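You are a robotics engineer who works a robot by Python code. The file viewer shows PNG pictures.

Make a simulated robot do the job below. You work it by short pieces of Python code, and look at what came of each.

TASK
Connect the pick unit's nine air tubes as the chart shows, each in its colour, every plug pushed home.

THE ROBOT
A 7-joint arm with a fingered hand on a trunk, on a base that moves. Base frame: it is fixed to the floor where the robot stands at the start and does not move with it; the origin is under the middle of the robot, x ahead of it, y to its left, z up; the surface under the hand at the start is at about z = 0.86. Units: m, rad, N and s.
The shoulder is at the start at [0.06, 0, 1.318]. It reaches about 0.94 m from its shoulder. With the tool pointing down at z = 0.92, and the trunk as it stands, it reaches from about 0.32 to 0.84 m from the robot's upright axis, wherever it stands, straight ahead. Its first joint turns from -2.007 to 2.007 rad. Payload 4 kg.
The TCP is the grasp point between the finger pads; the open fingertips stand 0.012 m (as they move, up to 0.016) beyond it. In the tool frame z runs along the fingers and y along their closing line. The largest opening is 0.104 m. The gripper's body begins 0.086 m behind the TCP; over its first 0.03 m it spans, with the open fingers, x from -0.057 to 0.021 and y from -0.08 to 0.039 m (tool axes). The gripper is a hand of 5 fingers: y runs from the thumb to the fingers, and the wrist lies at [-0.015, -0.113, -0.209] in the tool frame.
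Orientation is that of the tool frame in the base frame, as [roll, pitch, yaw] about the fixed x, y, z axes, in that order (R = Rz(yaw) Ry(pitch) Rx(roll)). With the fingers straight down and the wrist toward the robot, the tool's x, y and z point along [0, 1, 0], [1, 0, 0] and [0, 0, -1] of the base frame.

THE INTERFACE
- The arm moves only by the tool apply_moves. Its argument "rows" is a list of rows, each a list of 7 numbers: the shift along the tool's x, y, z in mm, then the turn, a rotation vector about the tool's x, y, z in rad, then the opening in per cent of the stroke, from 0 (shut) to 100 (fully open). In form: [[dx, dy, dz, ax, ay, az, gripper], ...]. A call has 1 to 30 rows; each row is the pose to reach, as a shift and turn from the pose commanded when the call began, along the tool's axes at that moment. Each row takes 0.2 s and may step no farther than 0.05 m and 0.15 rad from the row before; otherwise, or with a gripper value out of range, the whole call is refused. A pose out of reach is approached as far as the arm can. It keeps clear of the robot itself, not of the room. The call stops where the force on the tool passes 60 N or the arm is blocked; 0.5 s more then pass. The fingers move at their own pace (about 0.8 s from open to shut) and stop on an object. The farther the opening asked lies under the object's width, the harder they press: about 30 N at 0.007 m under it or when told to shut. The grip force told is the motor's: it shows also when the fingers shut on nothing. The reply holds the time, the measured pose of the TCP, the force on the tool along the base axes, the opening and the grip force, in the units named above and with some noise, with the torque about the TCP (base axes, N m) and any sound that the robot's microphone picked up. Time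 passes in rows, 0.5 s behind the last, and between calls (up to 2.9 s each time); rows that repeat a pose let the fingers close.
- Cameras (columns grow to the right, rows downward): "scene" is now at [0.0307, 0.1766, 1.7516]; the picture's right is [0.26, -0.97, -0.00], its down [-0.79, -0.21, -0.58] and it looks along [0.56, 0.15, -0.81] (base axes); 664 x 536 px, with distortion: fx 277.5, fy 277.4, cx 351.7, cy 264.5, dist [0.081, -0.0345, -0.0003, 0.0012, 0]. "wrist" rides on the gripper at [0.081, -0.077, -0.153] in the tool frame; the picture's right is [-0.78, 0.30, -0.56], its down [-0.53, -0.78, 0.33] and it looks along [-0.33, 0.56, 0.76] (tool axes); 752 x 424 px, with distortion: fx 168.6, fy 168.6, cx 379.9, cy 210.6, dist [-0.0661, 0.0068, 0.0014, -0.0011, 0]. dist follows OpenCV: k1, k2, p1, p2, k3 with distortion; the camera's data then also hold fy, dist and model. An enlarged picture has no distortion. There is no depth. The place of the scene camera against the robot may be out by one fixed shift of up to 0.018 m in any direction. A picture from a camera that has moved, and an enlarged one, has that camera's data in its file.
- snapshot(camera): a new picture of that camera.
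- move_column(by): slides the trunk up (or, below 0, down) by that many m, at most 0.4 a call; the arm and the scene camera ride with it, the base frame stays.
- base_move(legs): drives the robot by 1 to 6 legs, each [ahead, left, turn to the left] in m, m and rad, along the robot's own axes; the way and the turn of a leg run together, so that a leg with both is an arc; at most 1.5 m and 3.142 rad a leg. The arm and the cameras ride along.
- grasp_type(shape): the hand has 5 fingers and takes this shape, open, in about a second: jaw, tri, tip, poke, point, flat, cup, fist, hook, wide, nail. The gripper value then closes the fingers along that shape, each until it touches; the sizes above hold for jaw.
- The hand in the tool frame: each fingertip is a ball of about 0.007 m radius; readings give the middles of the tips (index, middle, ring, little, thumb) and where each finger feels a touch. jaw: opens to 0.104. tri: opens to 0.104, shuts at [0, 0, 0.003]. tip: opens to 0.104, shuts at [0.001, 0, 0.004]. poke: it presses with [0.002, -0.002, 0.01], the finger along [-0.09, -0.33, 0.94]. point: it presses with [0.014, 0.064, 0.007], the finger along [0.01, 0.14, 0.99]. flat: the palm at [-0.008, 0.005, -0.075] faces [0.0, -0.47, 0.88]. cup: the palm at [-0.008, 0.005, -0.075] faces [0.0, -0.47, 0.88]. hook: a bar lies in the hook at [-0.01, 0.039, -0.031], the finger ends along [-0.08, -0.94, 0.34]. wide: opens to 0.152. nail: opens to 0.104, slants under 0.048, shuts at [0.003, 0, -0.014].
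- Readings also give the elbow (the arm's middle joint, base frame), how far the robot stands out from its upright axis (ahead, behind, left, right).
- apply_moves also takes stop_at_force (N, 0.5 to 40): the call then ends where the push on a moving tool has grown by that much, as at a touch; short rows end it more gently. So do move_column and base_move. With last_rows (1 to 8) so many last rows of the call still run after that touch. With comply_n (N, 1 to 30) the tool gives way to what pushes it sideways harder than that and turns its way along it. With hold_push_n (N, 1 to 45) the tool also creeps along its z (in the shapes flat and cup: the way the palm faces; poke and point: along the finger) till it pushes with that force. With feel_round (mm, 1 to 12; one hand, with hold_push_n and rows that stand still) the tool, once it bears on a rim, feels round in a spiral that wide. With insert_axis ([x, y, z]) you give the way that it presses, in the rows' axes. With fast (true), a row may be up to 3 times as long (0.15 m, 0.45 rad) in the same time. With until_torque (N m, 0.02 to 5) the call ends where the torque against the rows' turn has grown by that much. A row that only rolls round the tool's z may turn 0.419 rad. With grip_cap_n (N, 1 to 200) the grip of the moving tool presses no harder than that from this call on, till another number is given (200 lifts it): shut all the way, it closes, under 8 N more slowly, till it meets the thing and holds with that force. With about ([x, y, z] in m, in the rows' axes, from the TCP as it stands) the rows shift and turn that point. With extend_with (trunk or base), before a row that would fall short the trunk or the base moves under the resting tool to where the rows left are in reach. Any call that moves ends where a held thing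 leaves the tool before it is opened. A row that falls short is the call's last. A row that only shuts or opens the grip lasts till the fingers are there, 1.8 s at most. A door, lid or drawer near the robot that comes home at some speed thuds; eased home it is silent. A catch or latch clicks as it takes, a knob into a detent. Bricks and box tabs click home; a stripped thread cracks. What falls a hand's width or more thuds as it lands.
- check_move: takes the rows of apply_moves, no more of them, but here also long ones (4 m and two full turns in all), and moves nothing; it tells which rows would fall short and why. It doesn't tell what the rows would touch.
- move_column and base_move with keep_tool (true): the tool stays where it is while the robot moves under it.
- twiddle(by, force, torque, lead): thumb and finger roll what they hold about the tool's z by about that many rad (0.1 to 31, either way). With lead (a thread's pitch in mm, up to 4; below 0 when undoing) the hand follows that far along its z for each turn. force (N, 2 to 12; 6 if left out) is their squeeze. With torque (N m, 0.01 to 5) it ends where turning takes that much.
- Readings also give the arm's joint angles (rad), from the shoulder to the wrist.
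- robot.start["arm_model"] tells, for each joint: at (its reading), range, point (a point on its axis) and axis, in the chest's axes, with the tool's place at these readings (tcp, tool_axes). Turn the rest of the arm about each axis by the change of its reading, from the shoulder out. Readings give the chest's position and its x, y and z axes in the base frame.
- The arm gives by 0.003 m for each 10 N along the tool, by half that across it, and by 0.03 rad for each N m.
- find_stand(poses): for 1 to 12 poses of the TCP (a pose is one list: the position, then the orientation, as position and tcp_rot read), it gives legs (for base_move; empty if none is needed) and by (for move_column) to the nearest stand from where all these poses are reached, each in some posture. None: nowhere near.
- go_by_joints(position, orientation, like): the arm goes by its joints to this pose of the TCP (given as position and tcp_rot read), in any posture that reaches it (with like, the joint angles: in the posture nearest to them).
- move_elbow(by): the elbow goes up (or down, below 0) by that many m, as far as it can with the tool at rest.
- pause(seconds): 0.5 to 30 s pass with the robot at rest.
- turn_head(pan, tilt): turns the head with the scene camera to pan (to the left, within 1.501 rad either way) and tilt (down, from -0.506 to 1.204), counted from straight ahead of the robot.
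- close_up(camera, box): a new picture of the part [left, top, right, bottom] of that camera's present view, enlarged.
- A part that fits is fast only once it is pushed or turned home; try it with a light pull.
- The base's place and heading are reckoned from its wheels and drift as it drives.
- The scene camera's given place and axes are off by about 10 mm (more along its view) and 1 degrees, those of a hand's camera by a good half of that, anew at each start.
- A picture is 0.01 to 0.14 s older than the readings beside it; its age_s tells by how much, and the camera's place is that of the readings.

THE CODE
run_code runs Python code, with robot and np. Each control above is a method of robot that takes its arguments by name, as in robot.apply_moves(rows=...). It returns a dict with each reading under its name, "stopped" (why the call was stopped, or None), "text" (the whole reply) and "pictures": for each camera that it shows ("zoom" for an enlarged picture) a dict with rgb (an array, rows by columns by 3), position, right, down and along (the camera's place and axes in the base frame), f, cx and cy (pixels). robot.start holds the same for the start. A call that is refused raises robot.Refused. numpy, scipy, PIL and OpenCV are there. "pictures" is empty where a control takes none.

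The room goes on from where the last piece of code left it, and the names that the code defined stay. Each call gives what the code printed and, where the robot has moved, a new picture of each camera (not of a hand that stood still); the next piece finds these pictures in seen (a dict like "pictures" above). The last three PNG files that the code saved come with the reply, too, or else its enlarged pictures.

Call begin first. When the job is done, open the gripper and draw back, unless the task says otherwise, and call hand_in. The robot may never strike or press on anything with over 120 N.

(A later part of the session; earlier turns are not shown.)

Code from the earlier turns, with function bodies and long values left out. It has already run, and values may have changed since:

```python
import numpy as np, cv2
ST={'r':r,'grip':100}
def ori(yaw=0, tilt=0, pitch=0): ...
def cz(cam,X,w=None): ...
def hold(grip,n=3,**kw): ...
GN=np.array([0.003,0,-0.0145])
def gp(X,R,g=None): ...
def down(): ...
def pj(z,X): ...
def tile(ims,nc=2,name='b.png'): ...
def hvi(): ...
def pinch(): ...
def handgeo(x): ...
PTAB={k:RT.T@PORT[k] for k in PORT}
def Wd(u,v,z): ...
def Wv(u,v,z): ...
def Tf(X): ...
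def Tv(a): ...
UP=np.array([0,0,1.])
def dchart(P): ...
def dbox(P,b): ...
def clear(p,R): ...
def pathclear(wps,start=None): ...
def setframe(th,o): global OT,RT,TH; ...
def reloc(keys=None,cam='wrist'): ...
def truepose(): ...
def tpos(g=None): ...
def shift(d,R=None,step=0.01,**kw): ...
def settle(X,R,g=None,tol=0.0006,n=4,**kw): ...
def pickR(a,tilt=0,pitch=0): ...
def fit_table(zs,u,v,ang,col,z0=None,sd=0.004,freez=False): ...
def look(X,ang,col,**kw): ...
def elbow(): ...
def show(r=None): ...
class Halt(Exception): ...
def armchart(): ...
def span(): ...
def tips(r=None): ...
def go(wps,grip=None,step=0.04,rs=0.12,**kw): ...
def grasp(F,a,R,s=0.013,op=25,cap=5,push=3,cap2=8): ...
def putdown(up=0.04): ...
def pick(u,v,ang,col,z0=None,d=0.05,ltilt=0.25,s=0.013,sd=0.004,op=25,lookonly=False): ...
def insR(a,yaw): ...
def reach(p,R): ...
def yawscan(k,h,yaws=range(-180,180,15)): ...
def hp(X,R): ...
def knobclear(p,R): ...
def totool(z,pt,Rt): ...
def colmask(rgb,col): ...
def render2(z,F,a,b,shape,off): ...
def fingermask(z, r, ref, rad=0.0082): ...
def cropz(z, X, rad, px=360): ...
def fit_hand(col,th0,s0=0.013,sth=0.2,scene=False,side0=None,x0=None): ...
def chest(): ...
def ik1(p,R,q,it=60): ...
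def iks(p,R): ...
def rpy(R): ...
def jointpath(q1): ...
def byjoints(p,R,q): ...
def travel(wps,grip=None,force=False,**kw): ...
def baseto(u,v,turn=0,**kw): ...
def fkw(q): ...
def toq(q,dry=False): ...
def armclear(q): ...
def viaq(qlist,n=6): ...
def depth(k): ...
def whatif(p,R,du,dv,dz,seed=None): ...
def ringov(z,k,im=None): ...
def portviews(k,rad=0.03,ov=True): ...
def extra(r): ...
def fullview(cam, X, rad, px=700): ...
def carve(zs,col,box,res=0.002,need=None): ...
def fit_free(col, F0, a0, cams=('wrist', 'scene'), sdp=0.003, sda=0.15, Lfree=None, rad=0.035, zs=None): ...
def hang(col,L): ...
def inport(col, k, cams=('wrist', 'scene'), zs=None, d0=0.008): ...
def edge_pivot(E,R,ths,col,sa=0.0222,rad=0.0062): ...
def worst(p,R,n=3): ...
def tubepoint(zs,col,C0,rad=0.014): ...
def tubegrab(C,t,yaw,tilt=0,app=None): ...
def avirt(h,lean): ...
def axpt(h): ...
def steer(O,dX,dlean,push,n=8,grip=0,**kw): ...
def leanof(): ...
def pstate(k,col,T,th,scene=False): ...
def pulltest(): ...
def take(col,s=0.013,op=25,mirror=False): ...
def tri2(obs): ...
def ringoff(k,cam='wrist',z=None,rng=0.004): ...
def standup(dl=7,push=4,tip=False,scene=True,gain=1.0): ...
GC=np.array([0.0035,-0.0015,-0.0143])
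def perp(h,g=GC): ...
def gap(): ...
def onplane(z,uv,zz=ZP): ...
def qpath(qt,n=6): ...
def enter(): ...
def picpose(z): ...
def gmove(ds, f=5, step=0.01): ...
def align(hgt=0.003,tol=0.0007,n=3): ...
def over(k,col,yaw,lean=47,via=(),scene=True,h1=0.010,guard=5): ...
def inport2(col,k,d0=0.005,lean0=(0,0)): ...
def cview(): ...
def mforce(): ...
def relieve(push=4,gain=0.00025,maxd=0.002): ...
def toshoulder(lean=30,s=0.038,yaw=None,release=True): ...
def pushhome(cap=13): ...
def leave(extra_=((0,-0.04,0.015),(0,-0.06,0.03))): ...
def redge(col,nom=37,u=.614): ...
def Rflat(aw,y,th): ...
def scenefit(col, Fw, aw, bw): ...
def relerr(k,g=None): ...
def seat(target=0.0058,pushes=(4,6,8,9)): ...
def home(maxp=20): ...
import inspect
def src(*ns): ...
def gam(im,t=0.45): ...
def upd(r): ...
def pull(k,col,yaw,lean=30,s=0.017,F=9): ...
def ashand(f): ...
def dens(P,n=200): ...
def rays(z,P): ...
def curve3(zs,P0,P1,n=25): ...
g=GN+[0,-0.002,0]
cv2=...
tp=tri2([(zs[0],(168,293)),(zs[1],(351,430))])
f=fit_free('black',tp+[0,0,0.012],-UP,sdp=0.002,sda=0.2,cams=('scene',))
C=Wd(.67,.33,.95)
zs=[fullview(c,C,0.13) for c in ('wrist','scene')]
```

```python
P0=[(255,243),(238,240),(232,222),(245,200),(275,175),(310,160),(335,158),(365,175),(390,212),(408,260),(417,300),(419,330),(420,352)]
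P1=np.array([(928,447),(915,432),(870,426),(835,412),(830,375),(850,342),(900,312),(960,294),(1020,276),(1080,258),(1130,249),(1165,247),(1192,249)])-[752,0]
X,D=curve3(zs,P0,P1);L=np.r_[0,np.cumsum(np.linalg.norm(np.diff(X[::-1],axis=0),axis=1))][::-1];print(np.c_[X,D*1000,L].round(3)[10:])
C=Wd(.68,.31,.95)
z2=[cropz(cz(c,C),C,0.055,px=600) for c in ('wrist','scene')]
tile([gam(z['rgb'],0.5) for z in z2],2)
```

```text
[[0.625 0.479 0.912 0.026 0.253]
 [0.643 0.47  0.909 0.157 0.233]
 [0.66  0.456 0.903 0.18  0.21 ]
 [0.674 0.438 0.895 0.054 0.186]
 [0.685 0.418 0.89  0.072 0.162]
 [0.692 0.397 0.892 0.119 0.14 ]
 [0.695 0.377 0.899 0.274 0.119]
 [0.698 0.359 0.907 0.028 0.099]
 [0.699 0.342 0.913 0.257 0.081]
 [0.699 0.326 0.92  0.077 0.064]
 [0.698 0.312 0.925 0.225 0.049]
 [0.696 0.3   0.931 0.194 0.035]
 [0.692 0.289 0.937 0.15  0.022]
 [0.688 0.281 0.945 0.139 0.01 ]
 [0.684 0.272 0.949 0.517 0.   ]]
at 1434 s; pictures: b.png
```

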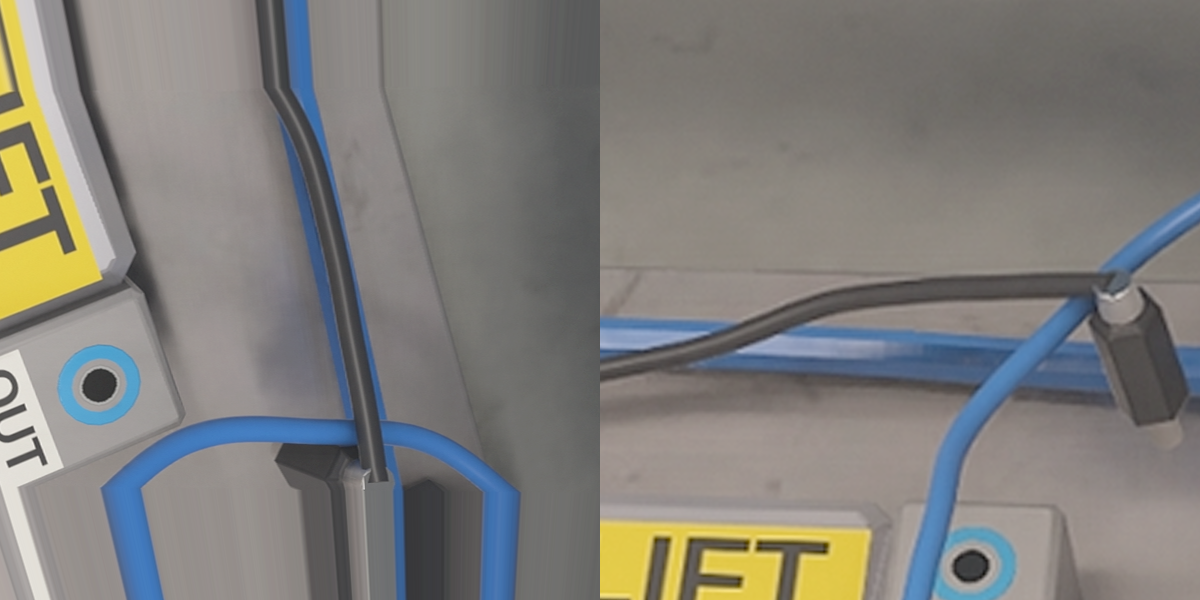

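```python
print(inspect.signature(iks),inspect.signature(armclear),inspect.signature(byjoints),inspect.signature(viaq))
Cc=Wd(.6975,.309,.9265);R=ori(np.radians(0),np.radians(-15));g=GN+[0,-0.002,0]
print(clear(*gp(Cc,R,g)),worst(*gp(Cc,R,g)))
up=-R[:,2]
travel([gp(Wd(.70,.36,1.04),ori(np.radians(25),np.radians(-5)),g),gp(Cc+0.06*up,R,g),gp(Cc+0.025*up,R,g)],grip=25,step=0.012,stop_at_force=4)
def dots(C,X,rad=0.04,cams=('wrist','scene'),px=500):
    zs=[cropz(cz(c,C),C,rad,px=px) for c in cams];ims=[]
    for z in zs:
        im=gam(z['rgb'],0.5).copy()
        for x in X:
            uv=pj(z,Wd(*x)[None])[0];cv2.circle(im,(int(uv[0]),int(uv[1])),3,(255,255,0),-1)
        ims.append(im)
    tile(ims,2);return zs
z2=dots(Cc,X[15:]);show()
```

```text
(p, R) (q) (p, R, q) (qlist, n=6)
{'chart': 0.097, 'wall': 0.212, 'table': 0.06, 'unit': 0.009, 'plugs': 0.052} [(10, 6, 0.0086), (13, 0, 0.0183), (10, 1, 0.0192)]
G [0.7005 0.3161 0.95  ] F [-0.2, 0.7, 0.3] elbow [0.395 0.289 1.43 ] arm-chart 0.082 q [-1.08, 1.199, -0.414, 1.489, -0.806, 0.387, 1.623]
at 1443 s; pictures: scene, wrist, b.png
```

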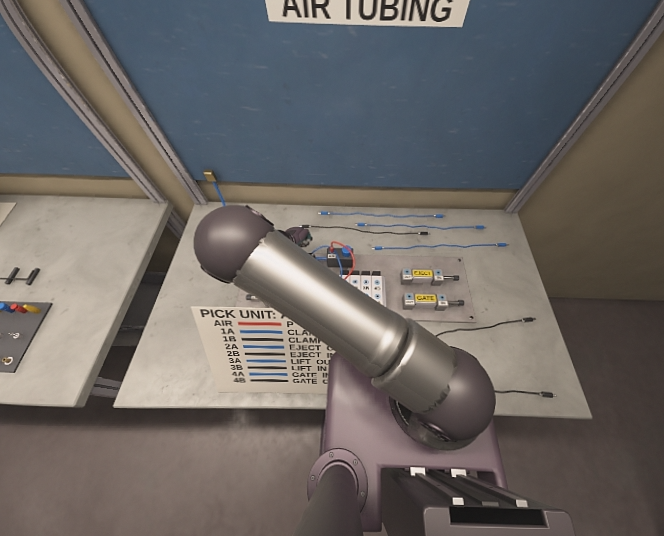

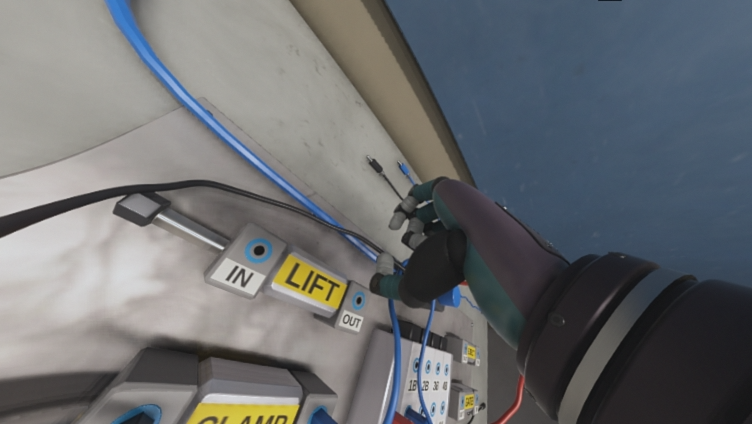

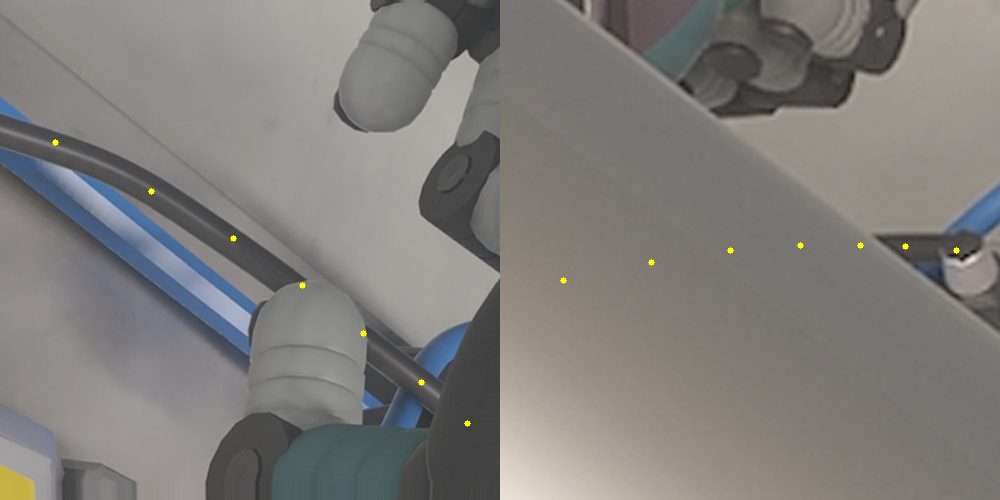

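```python
settle(Cc+0.010*up,R,g=g,stop_at_force=3,n=1)
settle(Cc-0.0015*up,R,g=g,stop_at_force=3,tol=0.0008)
r=hold(0,4,grip_cap_n=10);r=hold(0,2);print('gap',gap());tips();im0=hvi()
gmove([(0,0.0,0.02),(-0.005,0,0.03)],f=3);print('gap',gap());tips();tile([im0,hvi()]);show()
```

```text
gap 15.33394926299158
w 0.0 gf 9.8 F [0.6, 0.3, -0.5] i [4.4, 2.8, -14.6] t [2.4, -12.4, -14.9] touch None None 
gap 15.33394926299158
w 0.0 gf 9.9 F [-0.1, 1.1, -0.4] i [4.4, 2.8, -14.6] t [2.4, -12.4, -14.9] touch None None 
G [0.6913 0.308  0.9758] F [-0.1, 1.1, -0.4] elbow [0.385 0.281 1.455] arm-chart 0.089 q [-1.096, 1.122, -0.424, 1.557, -0.796, 0.389, 1.59]
at 1452 s; pictures: scene, wrist, b.png
```

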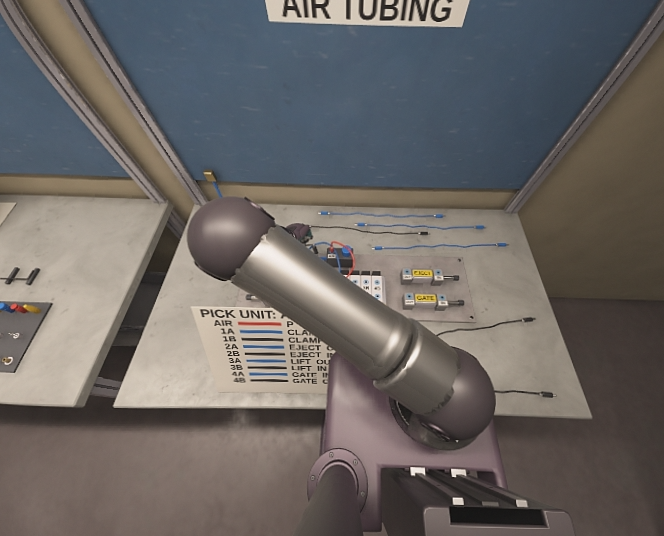

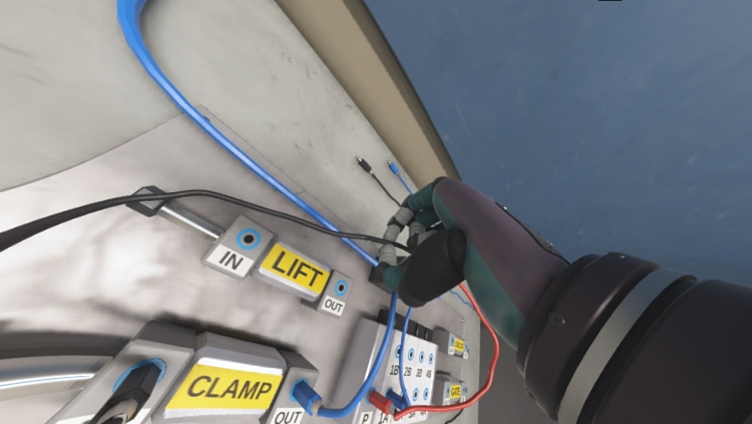

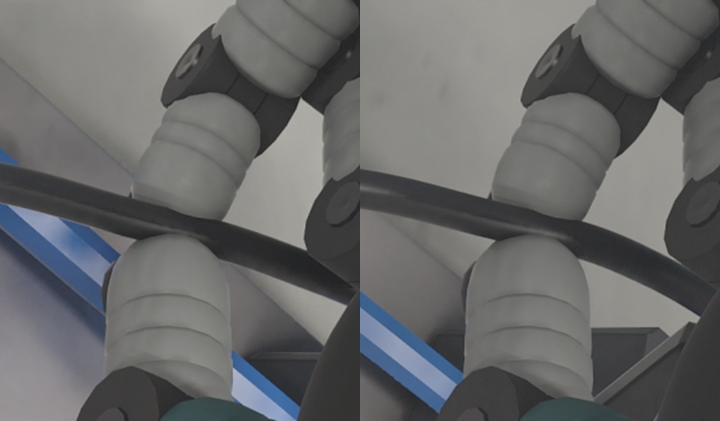

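```python
travel([gp(Wd(.675,.31,1.04),ori(np.radians(10),np.radians(-5)),g),gp(Wd(.65,.29,1.08),ori(np.radians(25),np.radians(15)),g),gp(Wd(.63,.255,1.09),ori(np.radians(25),np.radians(25)),g)],step=0.01,stop_at_force=3);print(gap());show()
C=Wd(.63,.22,1.03)
zs=[fullview(c,C,0.10) for c in ('wrist','scene')]
tile([gam(z['rgb'],0.5) for z in zs],2)
```

```text
15.33394926299158
G [0.6326 0.2558 1.089 ] F [-0.6, 0.6, 0.7] elbow [0.399 0.18  1.558] arm-chart 0.138 q [-0.857, 0.754, -0.595, 2.089, -1.063, -0.775, 1.459]
at 1460 s; pictures: scene, wrist, b.png
```

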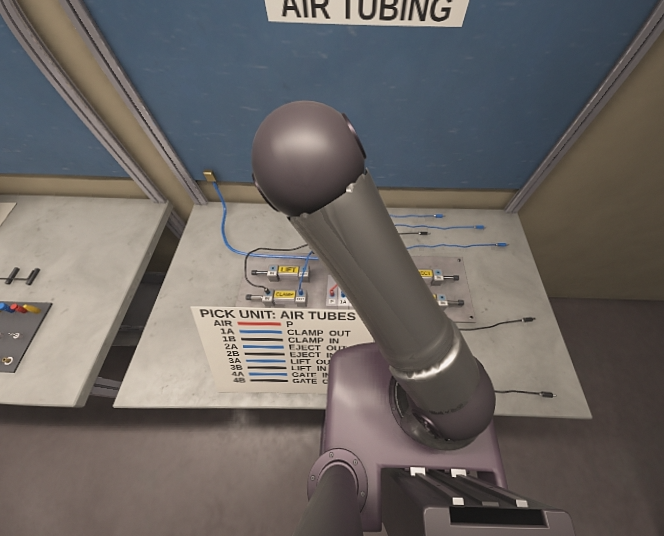

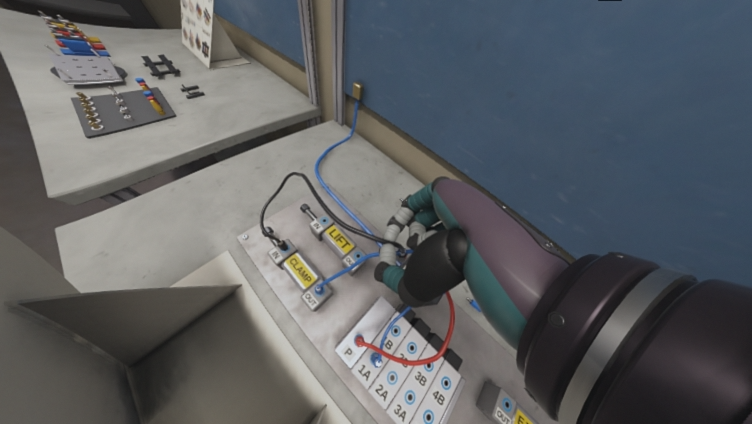

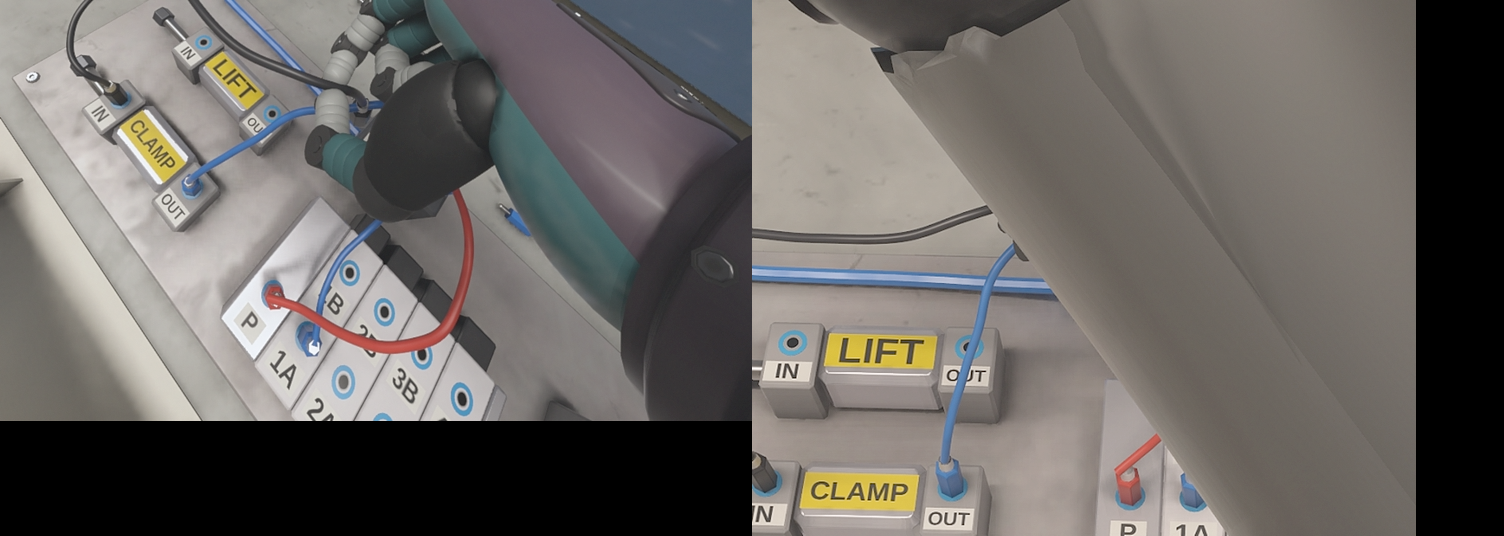

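```python
upd(robot.move_elbow(by=0.15));show()
pt,Rt=truepose();pc=pt+Rt@pinch();e=pc-0.043*Rt[:,0]
C=e-[0,0,0.02]
z2=[cropz(cz(c,C),C,0.06,px=600) for c in ('wrist','scene')]
tile([gam(z['rgb'],0.5) for z in z2],2);print(Tf(e))
```

```text
G [0.633  0.2555 1.0892] F [0.5, -0.3, 0.2] elbow [0.417 0.136 1.574] arm-chart 0.139 q [-0.667, 0.689, -0.368, 2.087, -1.065, -0.649, 1.353] 
[0.6439 0.2186 1.0712]
at 1461 s; pictures: scene, wrist, b.png
```

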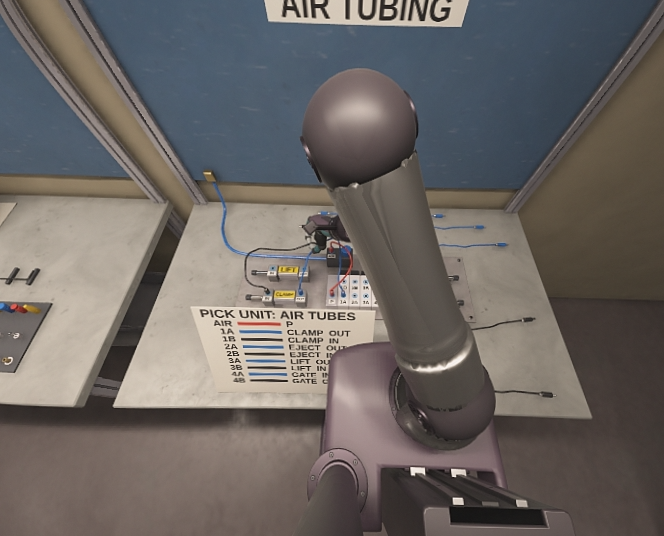

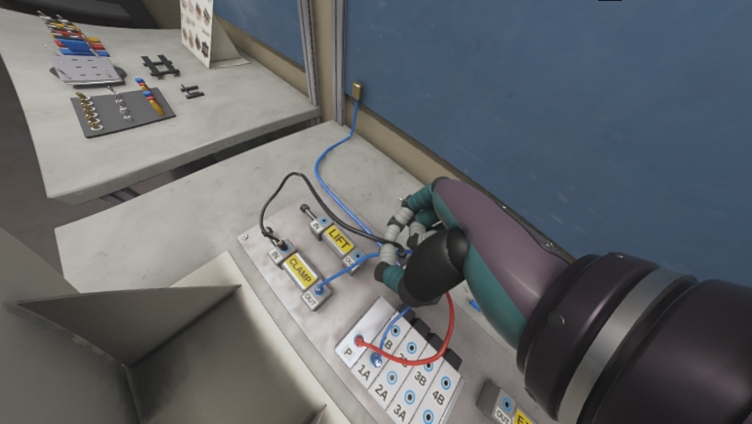

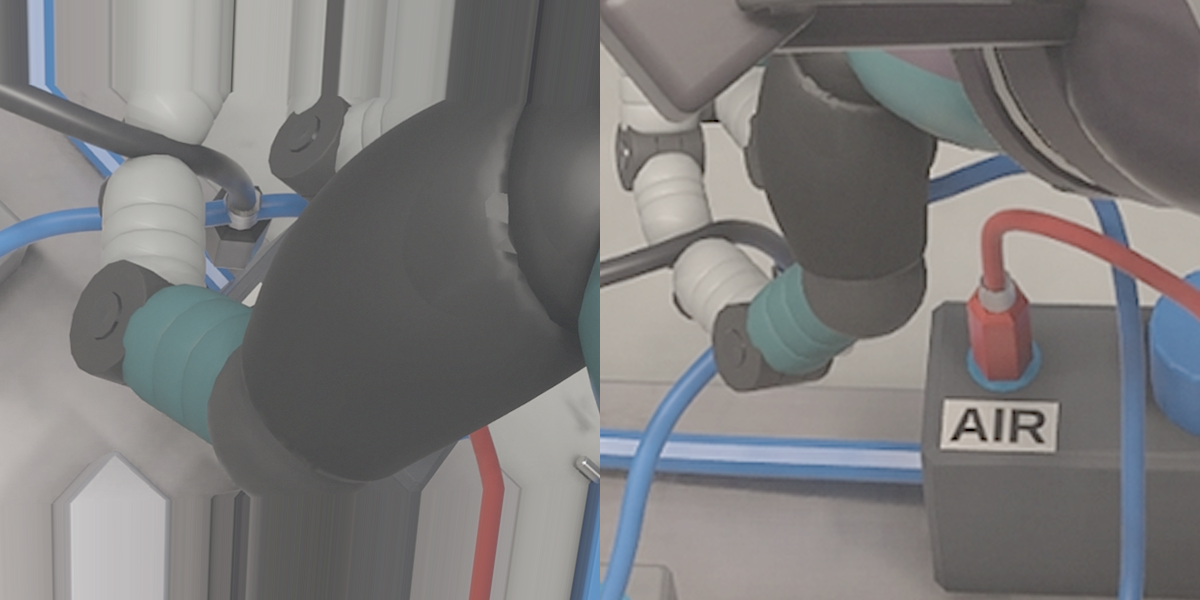

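```python
def plumb(zc,uvc,zt,uvt,L=0.046):
    z_=dict(zt);z_['position']=np.array(zt['position'])+[0,0,L]
    c=tri2([(zc,uvc),(z_,uvt)]);return c
c=plumb(z2[0],(243,203),z2[1],(246,348));print(Tf(c),Tv(c-pc))
f=fit_free('black',c-[0,0,0.034],-UP,sdp=0.002,sda=0.04);tile(f['ims']);print(Tv(f['tipw']-pc))
```

```text
[0.6477 0.2363 1.0656] [ 0.0204 -0.0177 -0.0236]
free fit: tip [0.6473 0.2231 1.0276] axis [-0.3   0.07 -0.95] Lfree 52.4 score 313 spread 3.8
[ 0.0199 -0.0309 -0.0616]
at 1461 s; pictures: b.png
```

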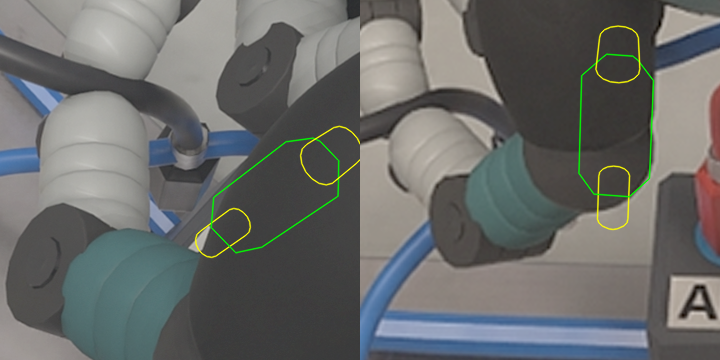

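```python
R=ori(np.radians(20),np.radians(25))
travel([gp(Wd(.615,.21,1.112),R,g),gp(Wd(.60,.15,1.112),R,g),gp(Wd(.595,.122,1.10),R,g),gp(Wd(.595,.112,1.065),R,g)],step=0.008,stop_at_force=3);print(gap());show()
C=Wd(.61,.13,1.02)
z2=[cropz(cz(c,C),C,0.07,px=600) if 0 else fullview(c,C,0.08) for c in ('wrist','scene')]
tile([gam(z['rgb'],0.5) for z in z2],2)
```

```text
15.33394926299158
G [0.5977 0.1136 1.0658] F [0.6, 0.1, 0.1] elbow [0.461 0.088 1.562] arm-chart 0.113 q [-0.391, 0.742, -0.485, 2.288, -1.098, -0.932, 1.089]
at 1471 s; pictures: scene, wrist, b.png
```

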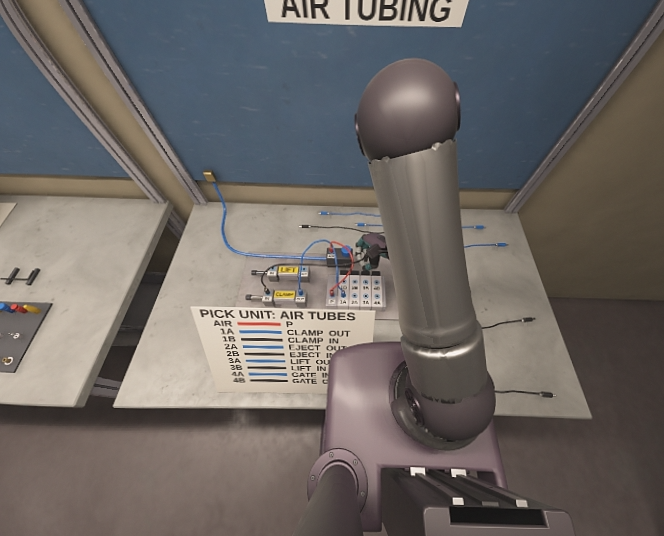

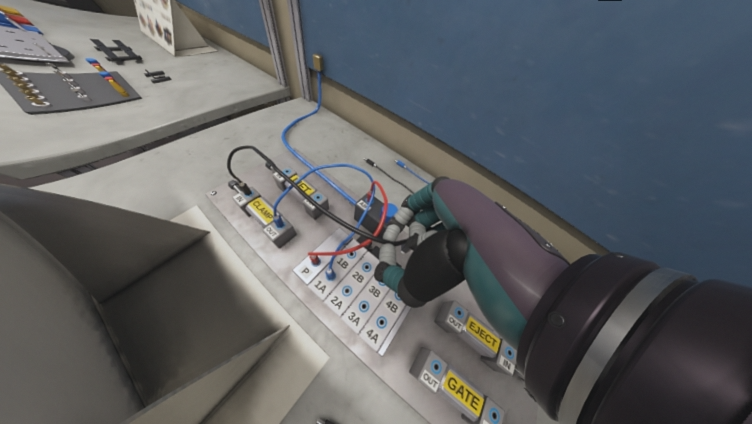

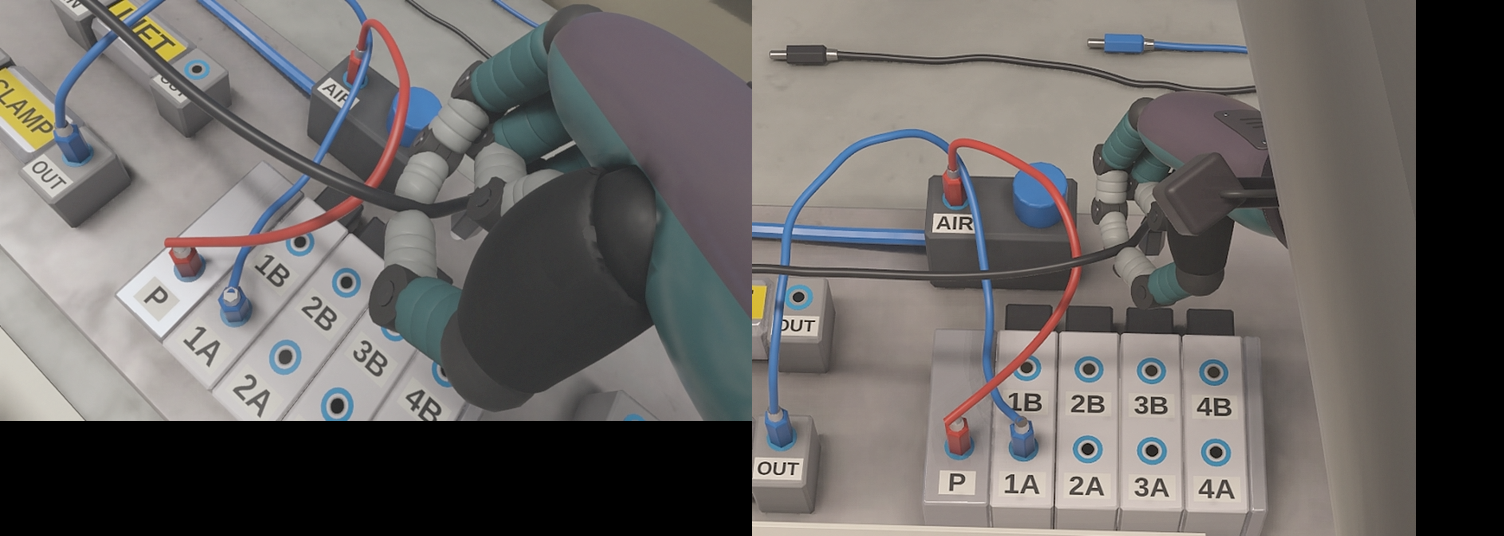

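```python
gmove([(0.004,-0.004,-0.028)],f=3,step=0.006)
C=Wd(.61,.12,1.0)
za=[fullview(c,C,0.07) for c in ('wrist','scene')]
hold(12,3);hold(28,3)
zb=[fullview(c,C,0.07) for c in ('wrist','scene')]
tile([gam(z['rgb'],0.5) for z in za+zb],2);show()
```

```text
G [0.6011 0.1078 1.0368] F [-0.3, -0.2, 0.8] elbow [0.489 0.095 1.533] arm-chart 0.100 q [-0.374, 0.857, -0.475, 2.25, -1.033, -0.991, 1.031]
at 1475 s; pictures: scene, wrist, b.png
```

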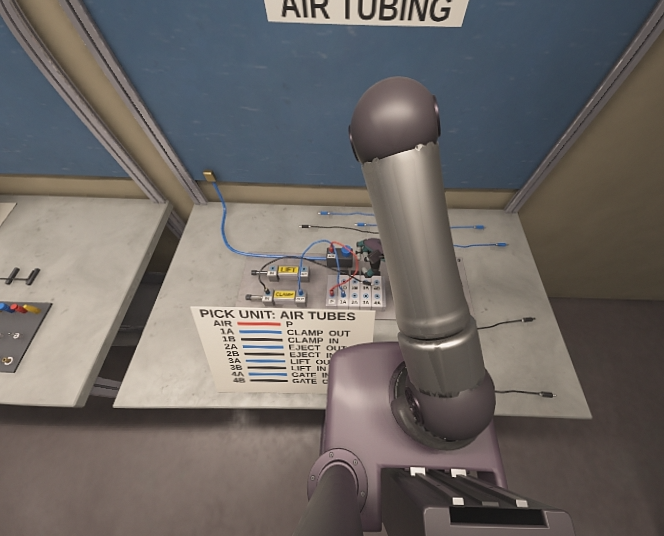

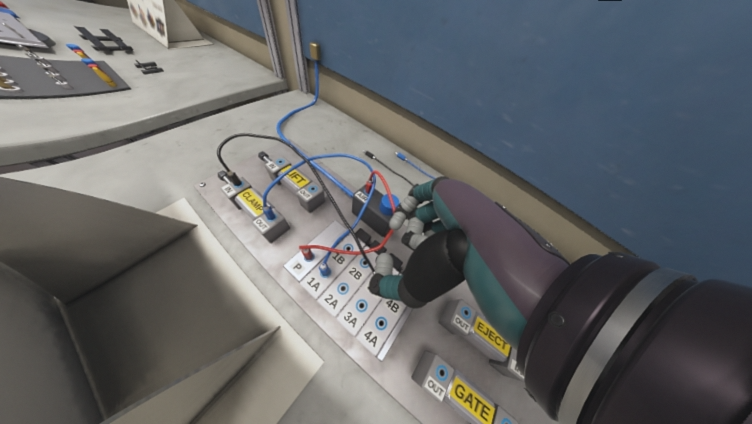

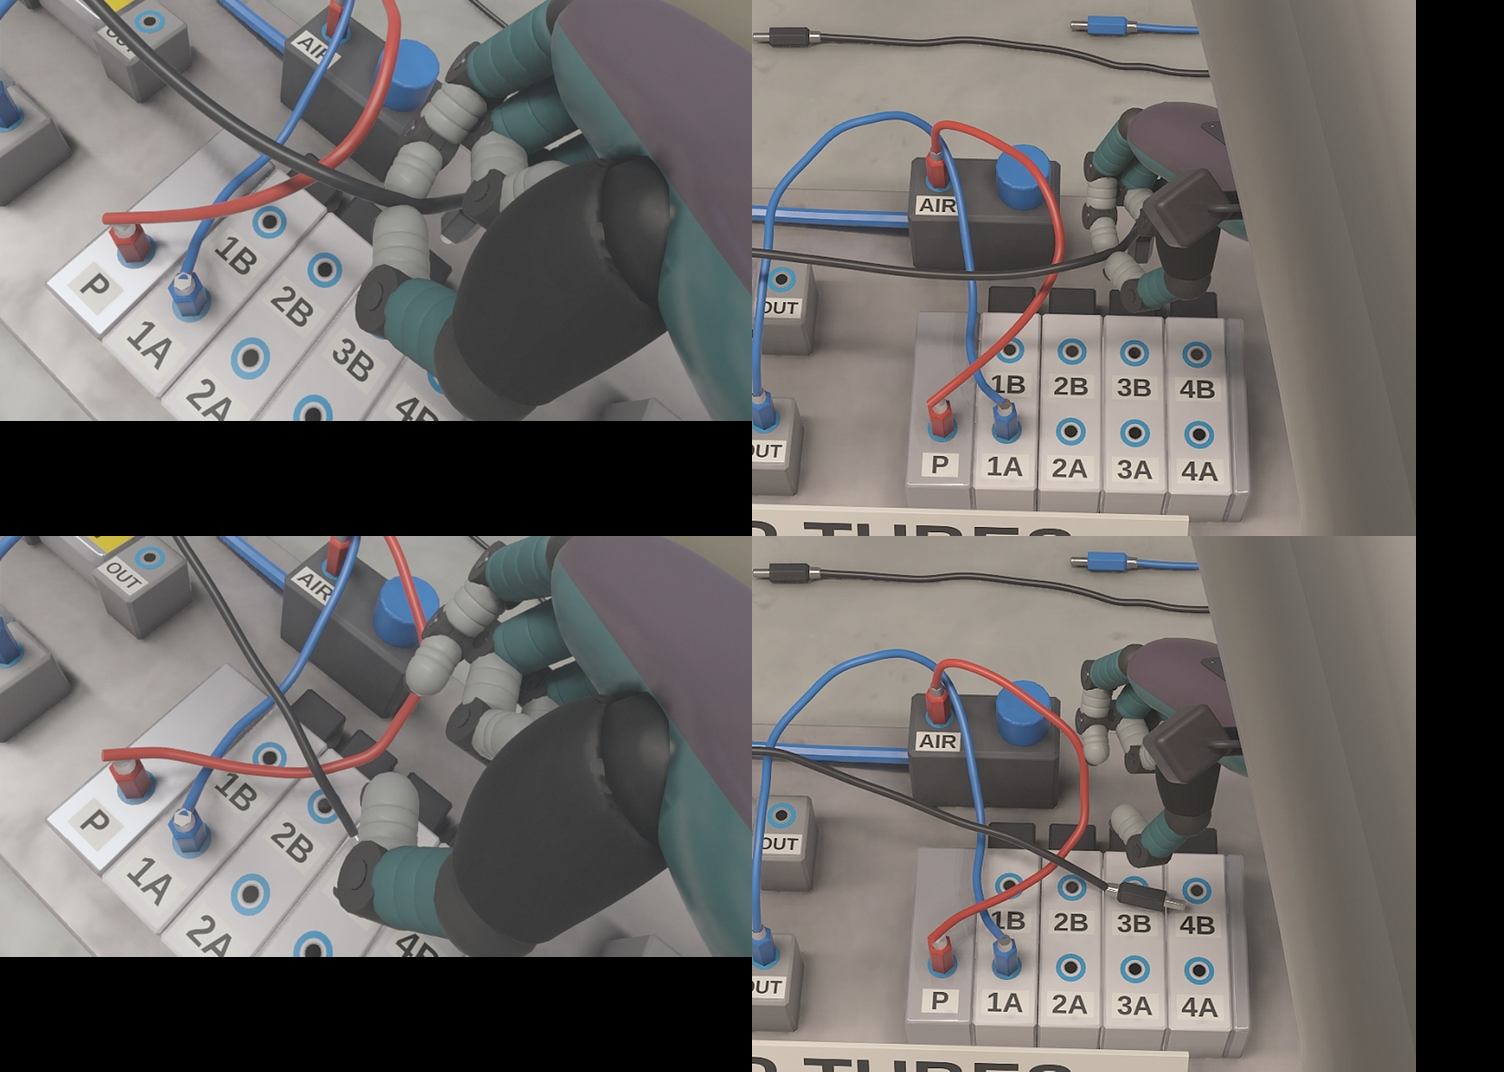

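```python
travel([gp(Wd(.64,.075,1.04),ori(np.radians(20),np.radians(25)),g),gp(Wd(.665,.075,1.01),ori(np.radians(20),np.radians(20)),g)],step=0.01,stop_at_force=3);show()
C=Wd(.592,.085,.935)
z2=[cropz(cz(c,C),C,0.045,px=600) for c in ('wrist','scene')]
tile([gam(z['rgb'],0.5) for z in z2],2)
```

```text
G [0.6669 0.0744 1.0091] F [0.3, -0.5, -0.1] elbow [0.516 0.085 1.504] arm-chart 0.144 q [-0.309, 0.962, -0.483, 2.037, -1.094, -0.923, 1.087]
at 1480 s; pictures: scene, wrist, b.png
```

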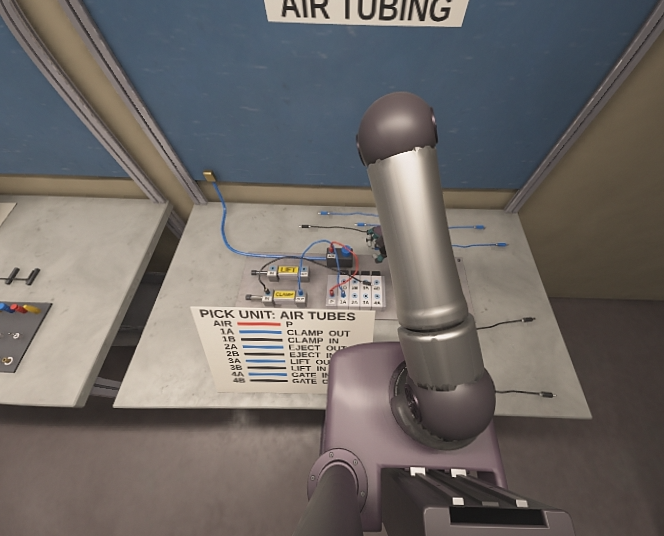

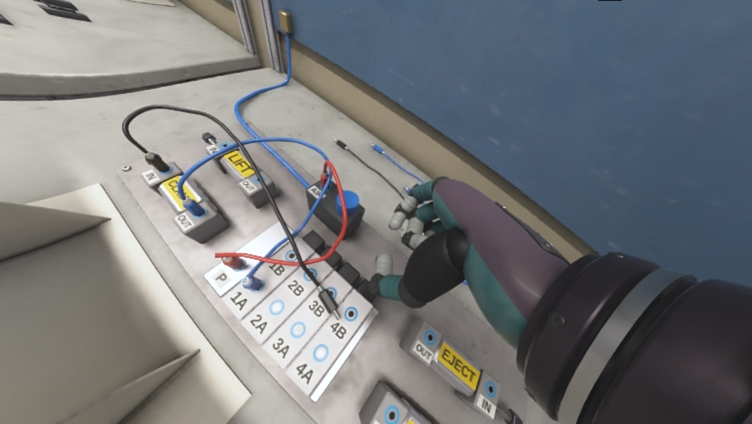

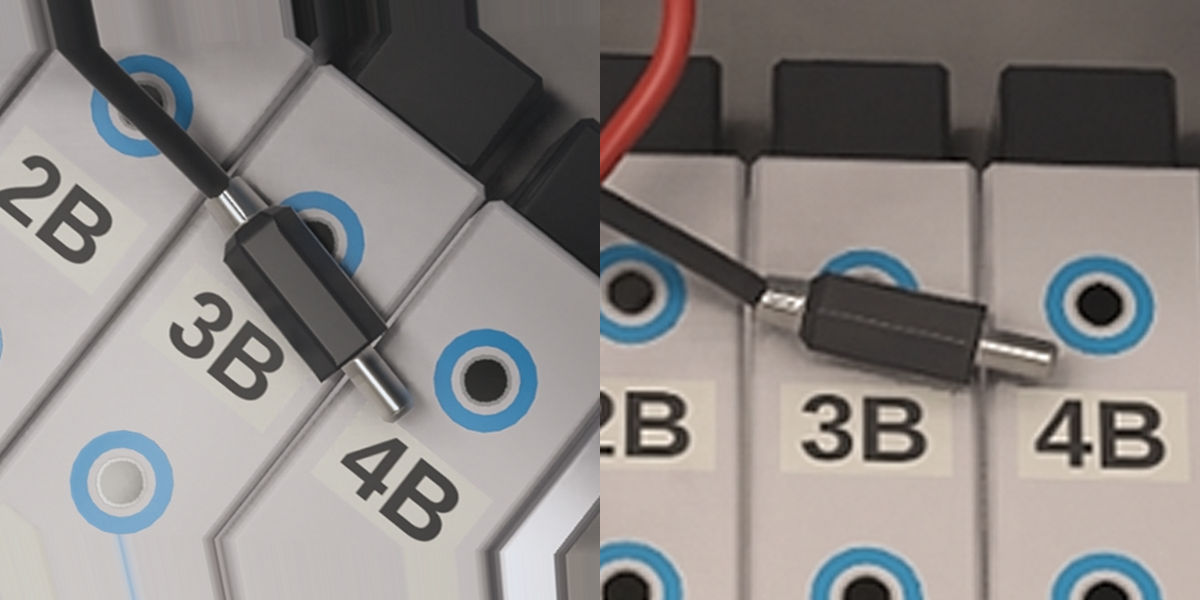

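```python
def fit2(col,zs,t0,t1,c0,c1,**kw):
    tp=tri2([(zs[0],t0),(zs[1],t1)]);ce=tri2([(zs[0],c0),(zs[1],c1)]);print('tip',Tf(tp),'collar',Tf(ce),'len %.1f'%(np.linalg.norm(tp-ce)*1000))
    a0=(tp-ce)/np.linalg.norm(tp-ce);f=fit_free(col,tp-0.012*a0,a0,sdp=0.0015,sda=0.08,**kw);print('F',Tf(f['Fw']),'a',Tv(f['aw']).round(3),'b',Tv(f['bw']).round(2));tile(f['ims']);return f
FP=fit2('black',z2,(400,410),(458,358),(222,187),(160,295))
```

```text
tip [0.5885 0.0612 0.9236] collar [0.5984 0.1059 0.9228] len 45.7
free fit: tip [0.5883 0.0614 0.9228] axis [-0.22 -0.98  0.02] Lfree 113.2 score 1111 spread 0.5
F [0.5909 0.0731 0.9226] a [-0.216 -0.976  0.022] b [ 0.49 -0.09  0.87]
at 1480 s; pictures: b.png
```

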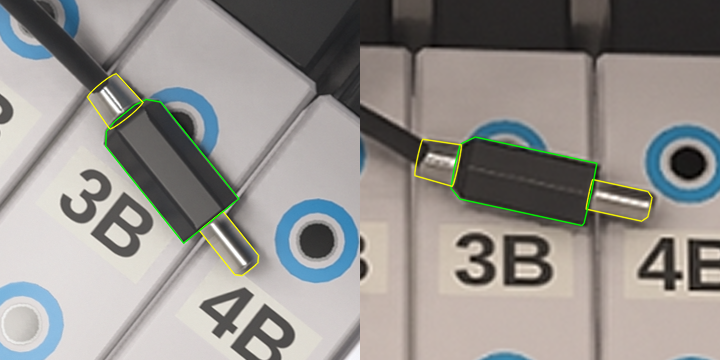

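```python
print('wrist edge',[onplane(z2[0],p,.9145) for p in ((330,66),(485,187),(498,200),(590,262))],'ring',onplane(z2[0],(486,380),.9155),PTAB['B4'] if 'PTAB' in globals() else '')
print('scene edge',[onplane(z2[1],p,.9145) for p in ((160,157),(375,160),(390,167),(590,170))],'ring',onplane(z2[1],(499,303),.9155))
print('coil',[onplane(z2[1],p,.908) for p in ((175,62),(345,65),(402,68),(572,72))])
a=FP['aw']*[1,1,0];a/=np.linalg.norm(a)
for pitch in (0,10,-10,25,-25):
    R=pickR(a,0,np.radians(pitch));print(pitch,Tv(R[:,1]).round(2),clear(*gp(FP['Fw']-0.013*a,R)), clear(*gp(Wd(.623,.072,.9205),ori(0,0,np.radians(pitch)))))
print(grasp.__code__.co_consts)
```

```text
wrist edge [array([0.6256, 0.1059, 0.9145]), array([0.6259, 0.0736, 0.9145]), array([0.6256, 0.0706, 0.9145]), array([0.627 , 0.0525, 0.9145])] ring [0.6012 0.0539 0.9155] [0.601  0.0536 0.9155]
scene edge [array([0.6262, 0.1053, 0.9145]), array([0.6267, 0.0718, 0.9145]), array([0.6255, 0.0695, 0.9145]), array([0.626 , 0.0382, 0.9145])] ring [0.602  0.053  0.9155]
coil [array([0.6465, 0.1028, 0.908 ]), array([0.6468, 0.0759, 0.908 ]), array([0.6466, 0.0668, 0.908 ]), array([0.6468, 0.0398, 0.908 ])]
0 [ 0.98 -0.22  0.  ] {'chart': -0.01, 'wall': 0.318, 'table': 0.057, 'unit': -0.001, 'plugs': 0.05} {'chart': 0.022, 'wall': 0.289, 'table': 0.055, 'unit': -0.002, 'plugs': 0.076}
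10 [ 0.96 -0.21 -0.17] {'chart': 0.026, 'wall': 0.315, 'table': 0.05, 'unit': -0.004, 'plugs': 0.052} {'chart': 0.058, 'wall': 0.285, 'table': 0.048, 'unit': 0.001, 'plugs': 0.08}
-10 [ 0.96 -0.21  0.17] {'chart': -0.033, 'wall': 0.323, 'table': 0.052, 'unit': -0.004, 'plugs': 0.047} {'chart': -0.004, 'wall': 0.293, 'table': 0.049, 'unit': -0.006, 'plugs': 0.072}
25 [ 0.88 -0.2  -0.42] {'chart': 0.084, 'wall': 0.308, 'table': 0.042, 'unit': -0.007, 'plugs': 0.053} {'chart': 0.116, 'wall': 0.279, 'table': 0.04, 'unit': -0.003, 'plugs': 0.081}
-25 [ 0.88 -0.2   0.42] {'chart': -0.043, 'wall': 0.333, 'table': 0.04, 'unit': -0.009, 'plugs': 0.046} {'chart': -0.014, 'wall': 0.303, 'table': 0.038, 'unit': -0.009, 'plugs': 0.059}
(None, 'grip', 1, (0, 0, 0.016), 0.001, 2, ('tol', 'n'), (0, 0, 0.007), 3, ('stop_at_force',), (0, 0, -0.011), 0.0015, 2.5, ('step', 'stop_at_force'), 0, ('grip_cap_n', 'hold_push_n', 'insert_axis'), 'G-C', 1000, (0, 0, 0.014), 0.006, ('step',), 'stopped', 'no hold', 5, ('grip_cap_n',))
at 1480 s; pictures: none, as the robot has not moved
```

```python
a=FP['aw']*[1,1,0];a/=np.linalg.norm(a);Cp=FP['Fw']-0.0135*a;Cp[2]=.9215
R=ori(np.radians(-5),0,np.radians(7));print(clear(*gp(Cp,R,GC)))
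travel([gp(Wd(.63,.075,.99),ori(np.radians(5),np.radians(8),np.radians(7)),GC),gp(Cp+[0,0,0.028],R,GC)],grip=22,step=0.01,stop_at_force=4);show()
f=fit_free('black',FP['Fw'],FP['aw'],sdp=0.001,sda=0.04,cams=('wrist',));tile(f['ims']+[hvi()]);print(Tv(f['Fw']-FP['Fw'])*1000)
```

```text
{'chart': 0.017, 'wall': 0.314, 'table': 0.051, 'unit': -0.004, 'plugs': 0.057}
G [0.5982 0.0852 0.9487] F [0.1, -0.2, -0.3] elbow [0.487 0.159 1.496] arm-chart 0.020 q [-0.572, 0.988, -0.286, 2.222, 0.059, -0.511, 0.497] 
Traceback (most recent call last):
  File "code253", line 3, in <module>
    travel([gp(Wd(.63,.075,.99),ori(np.radians(5),np.radians(8),np.radians(7)),GC),gp(Cp+[0,0,0.028],R,GC)],grip=22,step=0.01,stop_at_force=4);show()
    ~~~~~~^^^^^^^^^^^^^^^^^^^^^^^^^^^^^^^^^^^^^^^^^^^^^^^^^^^^^^^^^^^^^^^^^^^^^^^^^^^^^^^^^^^^^^^^^^^^^^^^^^^^^^^^^^^^^^^^^^^^^^^^^^^^^^^^^^^^
Halt: elbow near chart
at 1487 s; pictures: scene, wrist
```

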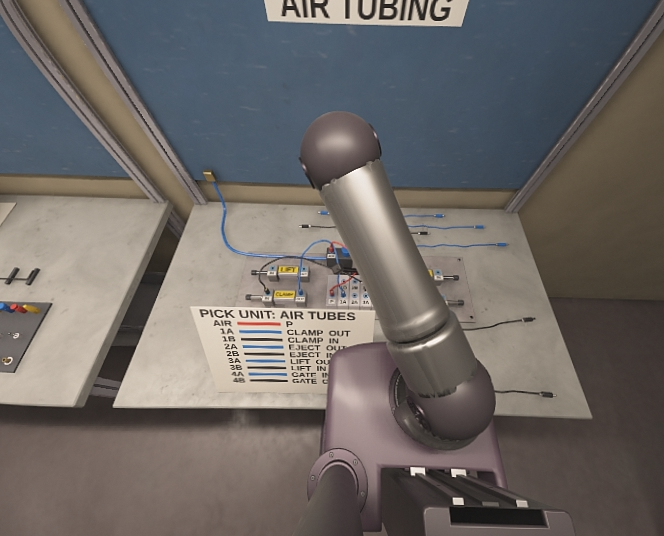

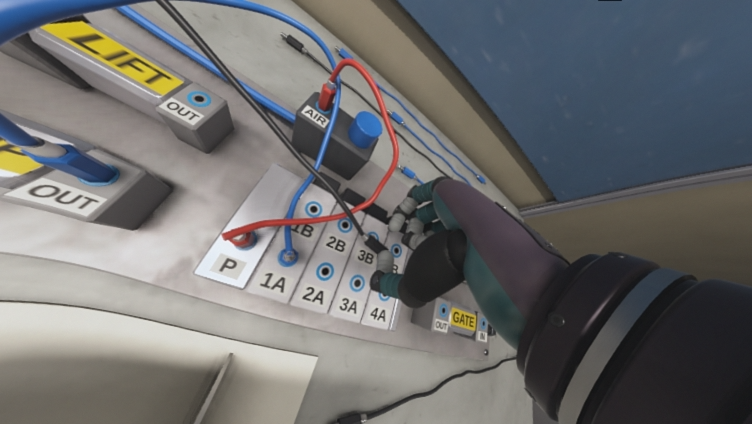

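```python
R=ori(np.radians(-3),0,np.radians(9));print(clear(*gp(Cp,R,GC)))
go([gp(Cp+[0,0,0.022],R,GC)],step=0.006,stop_at_force=3);show()
f=fit_free('black',FP['Fw'],FP['aw'],sdp=0.001,sda=0.04,cams=('wrist',));print(Tv(f['Fw']-FP['Fw'])*1000)
Cp=f['Fw']-0.0135*a;Cp[2]=.9215
settle(Cp+[0,0,0.009],R,g=GC,stop_at_force=3,n=2)
r=shift(np.array([0,0,-0.011]),step=0.0015,stop_at_force=2.5);print(r['stopped'],Tv(tpos(GC)-Cp)*1000);show()
hold(0,4,grip_cap_n=5,hold_push_n=3,insert_axis=down());hold(0,2,hold_push_n=3,insert_axis=down());tips();print(Tv(tpos(GC)-Cp)*1000);im1=hvi()
shift(np.array([0,0,0.005]),step=0.002);tips();print(gap(),span())
h=fit_hand('black',1.6,s0=0.0135);ST['h']=h;print(np.round(perp(h),4));tile(f['ims']+[im1,h['im'],hvi()],4)
```

```text
{'chart': 0.025, 'wall': 0.313, 'table': 0.05, 'unit': -0.005, 'plugs': 0.059}
G [0.5942 0.0847 0.9437] F [-0.7, 0.0, 0.7] elbow [0.492 0.15  1.496] arm-chart 0.025 q [-0.538, 0.986, -0.269, 2.206, 0.003, -0.469, 0.487] 
free fit: tip [0.5879 0.0614 0.9223] axis [-0.24 -0.97  0.02] Lfree 25.9 score 503 spread 0.5
[-0.1399 -0.0547 -0.5622]
stopped in row 6: the force on the tool changed by as much as was asked; the commanded pose now lies on the row's line, as far along as the tool got [-0.9164 -0.4793  4.1312]
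G [0.5948 0.0848 0.9249] F [-1.0, -0.3, 1.9] elbow [0.503 0.154 1.477] arm-chart 0.018 q [-0.529, 1.051, -0.255, 2.178, 0.019, -0.515, 0.494] stopped in row 6: the force on the tool changed by as much as was asked; the commanded pose now lies on the row's line, as far along as the tool got
w 0.007 gf 5.3 F [0.3, -0.5, 2.5] i [4.7, 9.7, -14.1] t [3.3, -12.6, -15.7] touch [4.2, 5.8, -11.9] [2.9, -8.5, -11.8] 
[-0.433   0.484   3.3787]
w 0.0069 gf 5.5 F [-0.4, 0.4, 0.2] i [4.7, 9.7, -14.1] t [3.3, -12.6, -15.7] touch [1.1, 3.9, -9.2] [1.2, -7.7, -10.4] 
22.40111604362604 0.0116
hand fit: s 14.3 theta 95.8 side -1.0 roll 29.9 off [-0.6 -1.   5.7] tip [-22.7  -2.9 -11.9] score 460 spread 0.1mm 
[ 0.005   0.0139 -0.0009]
at 1495 s; pictures: scene, wrist, b.png
```

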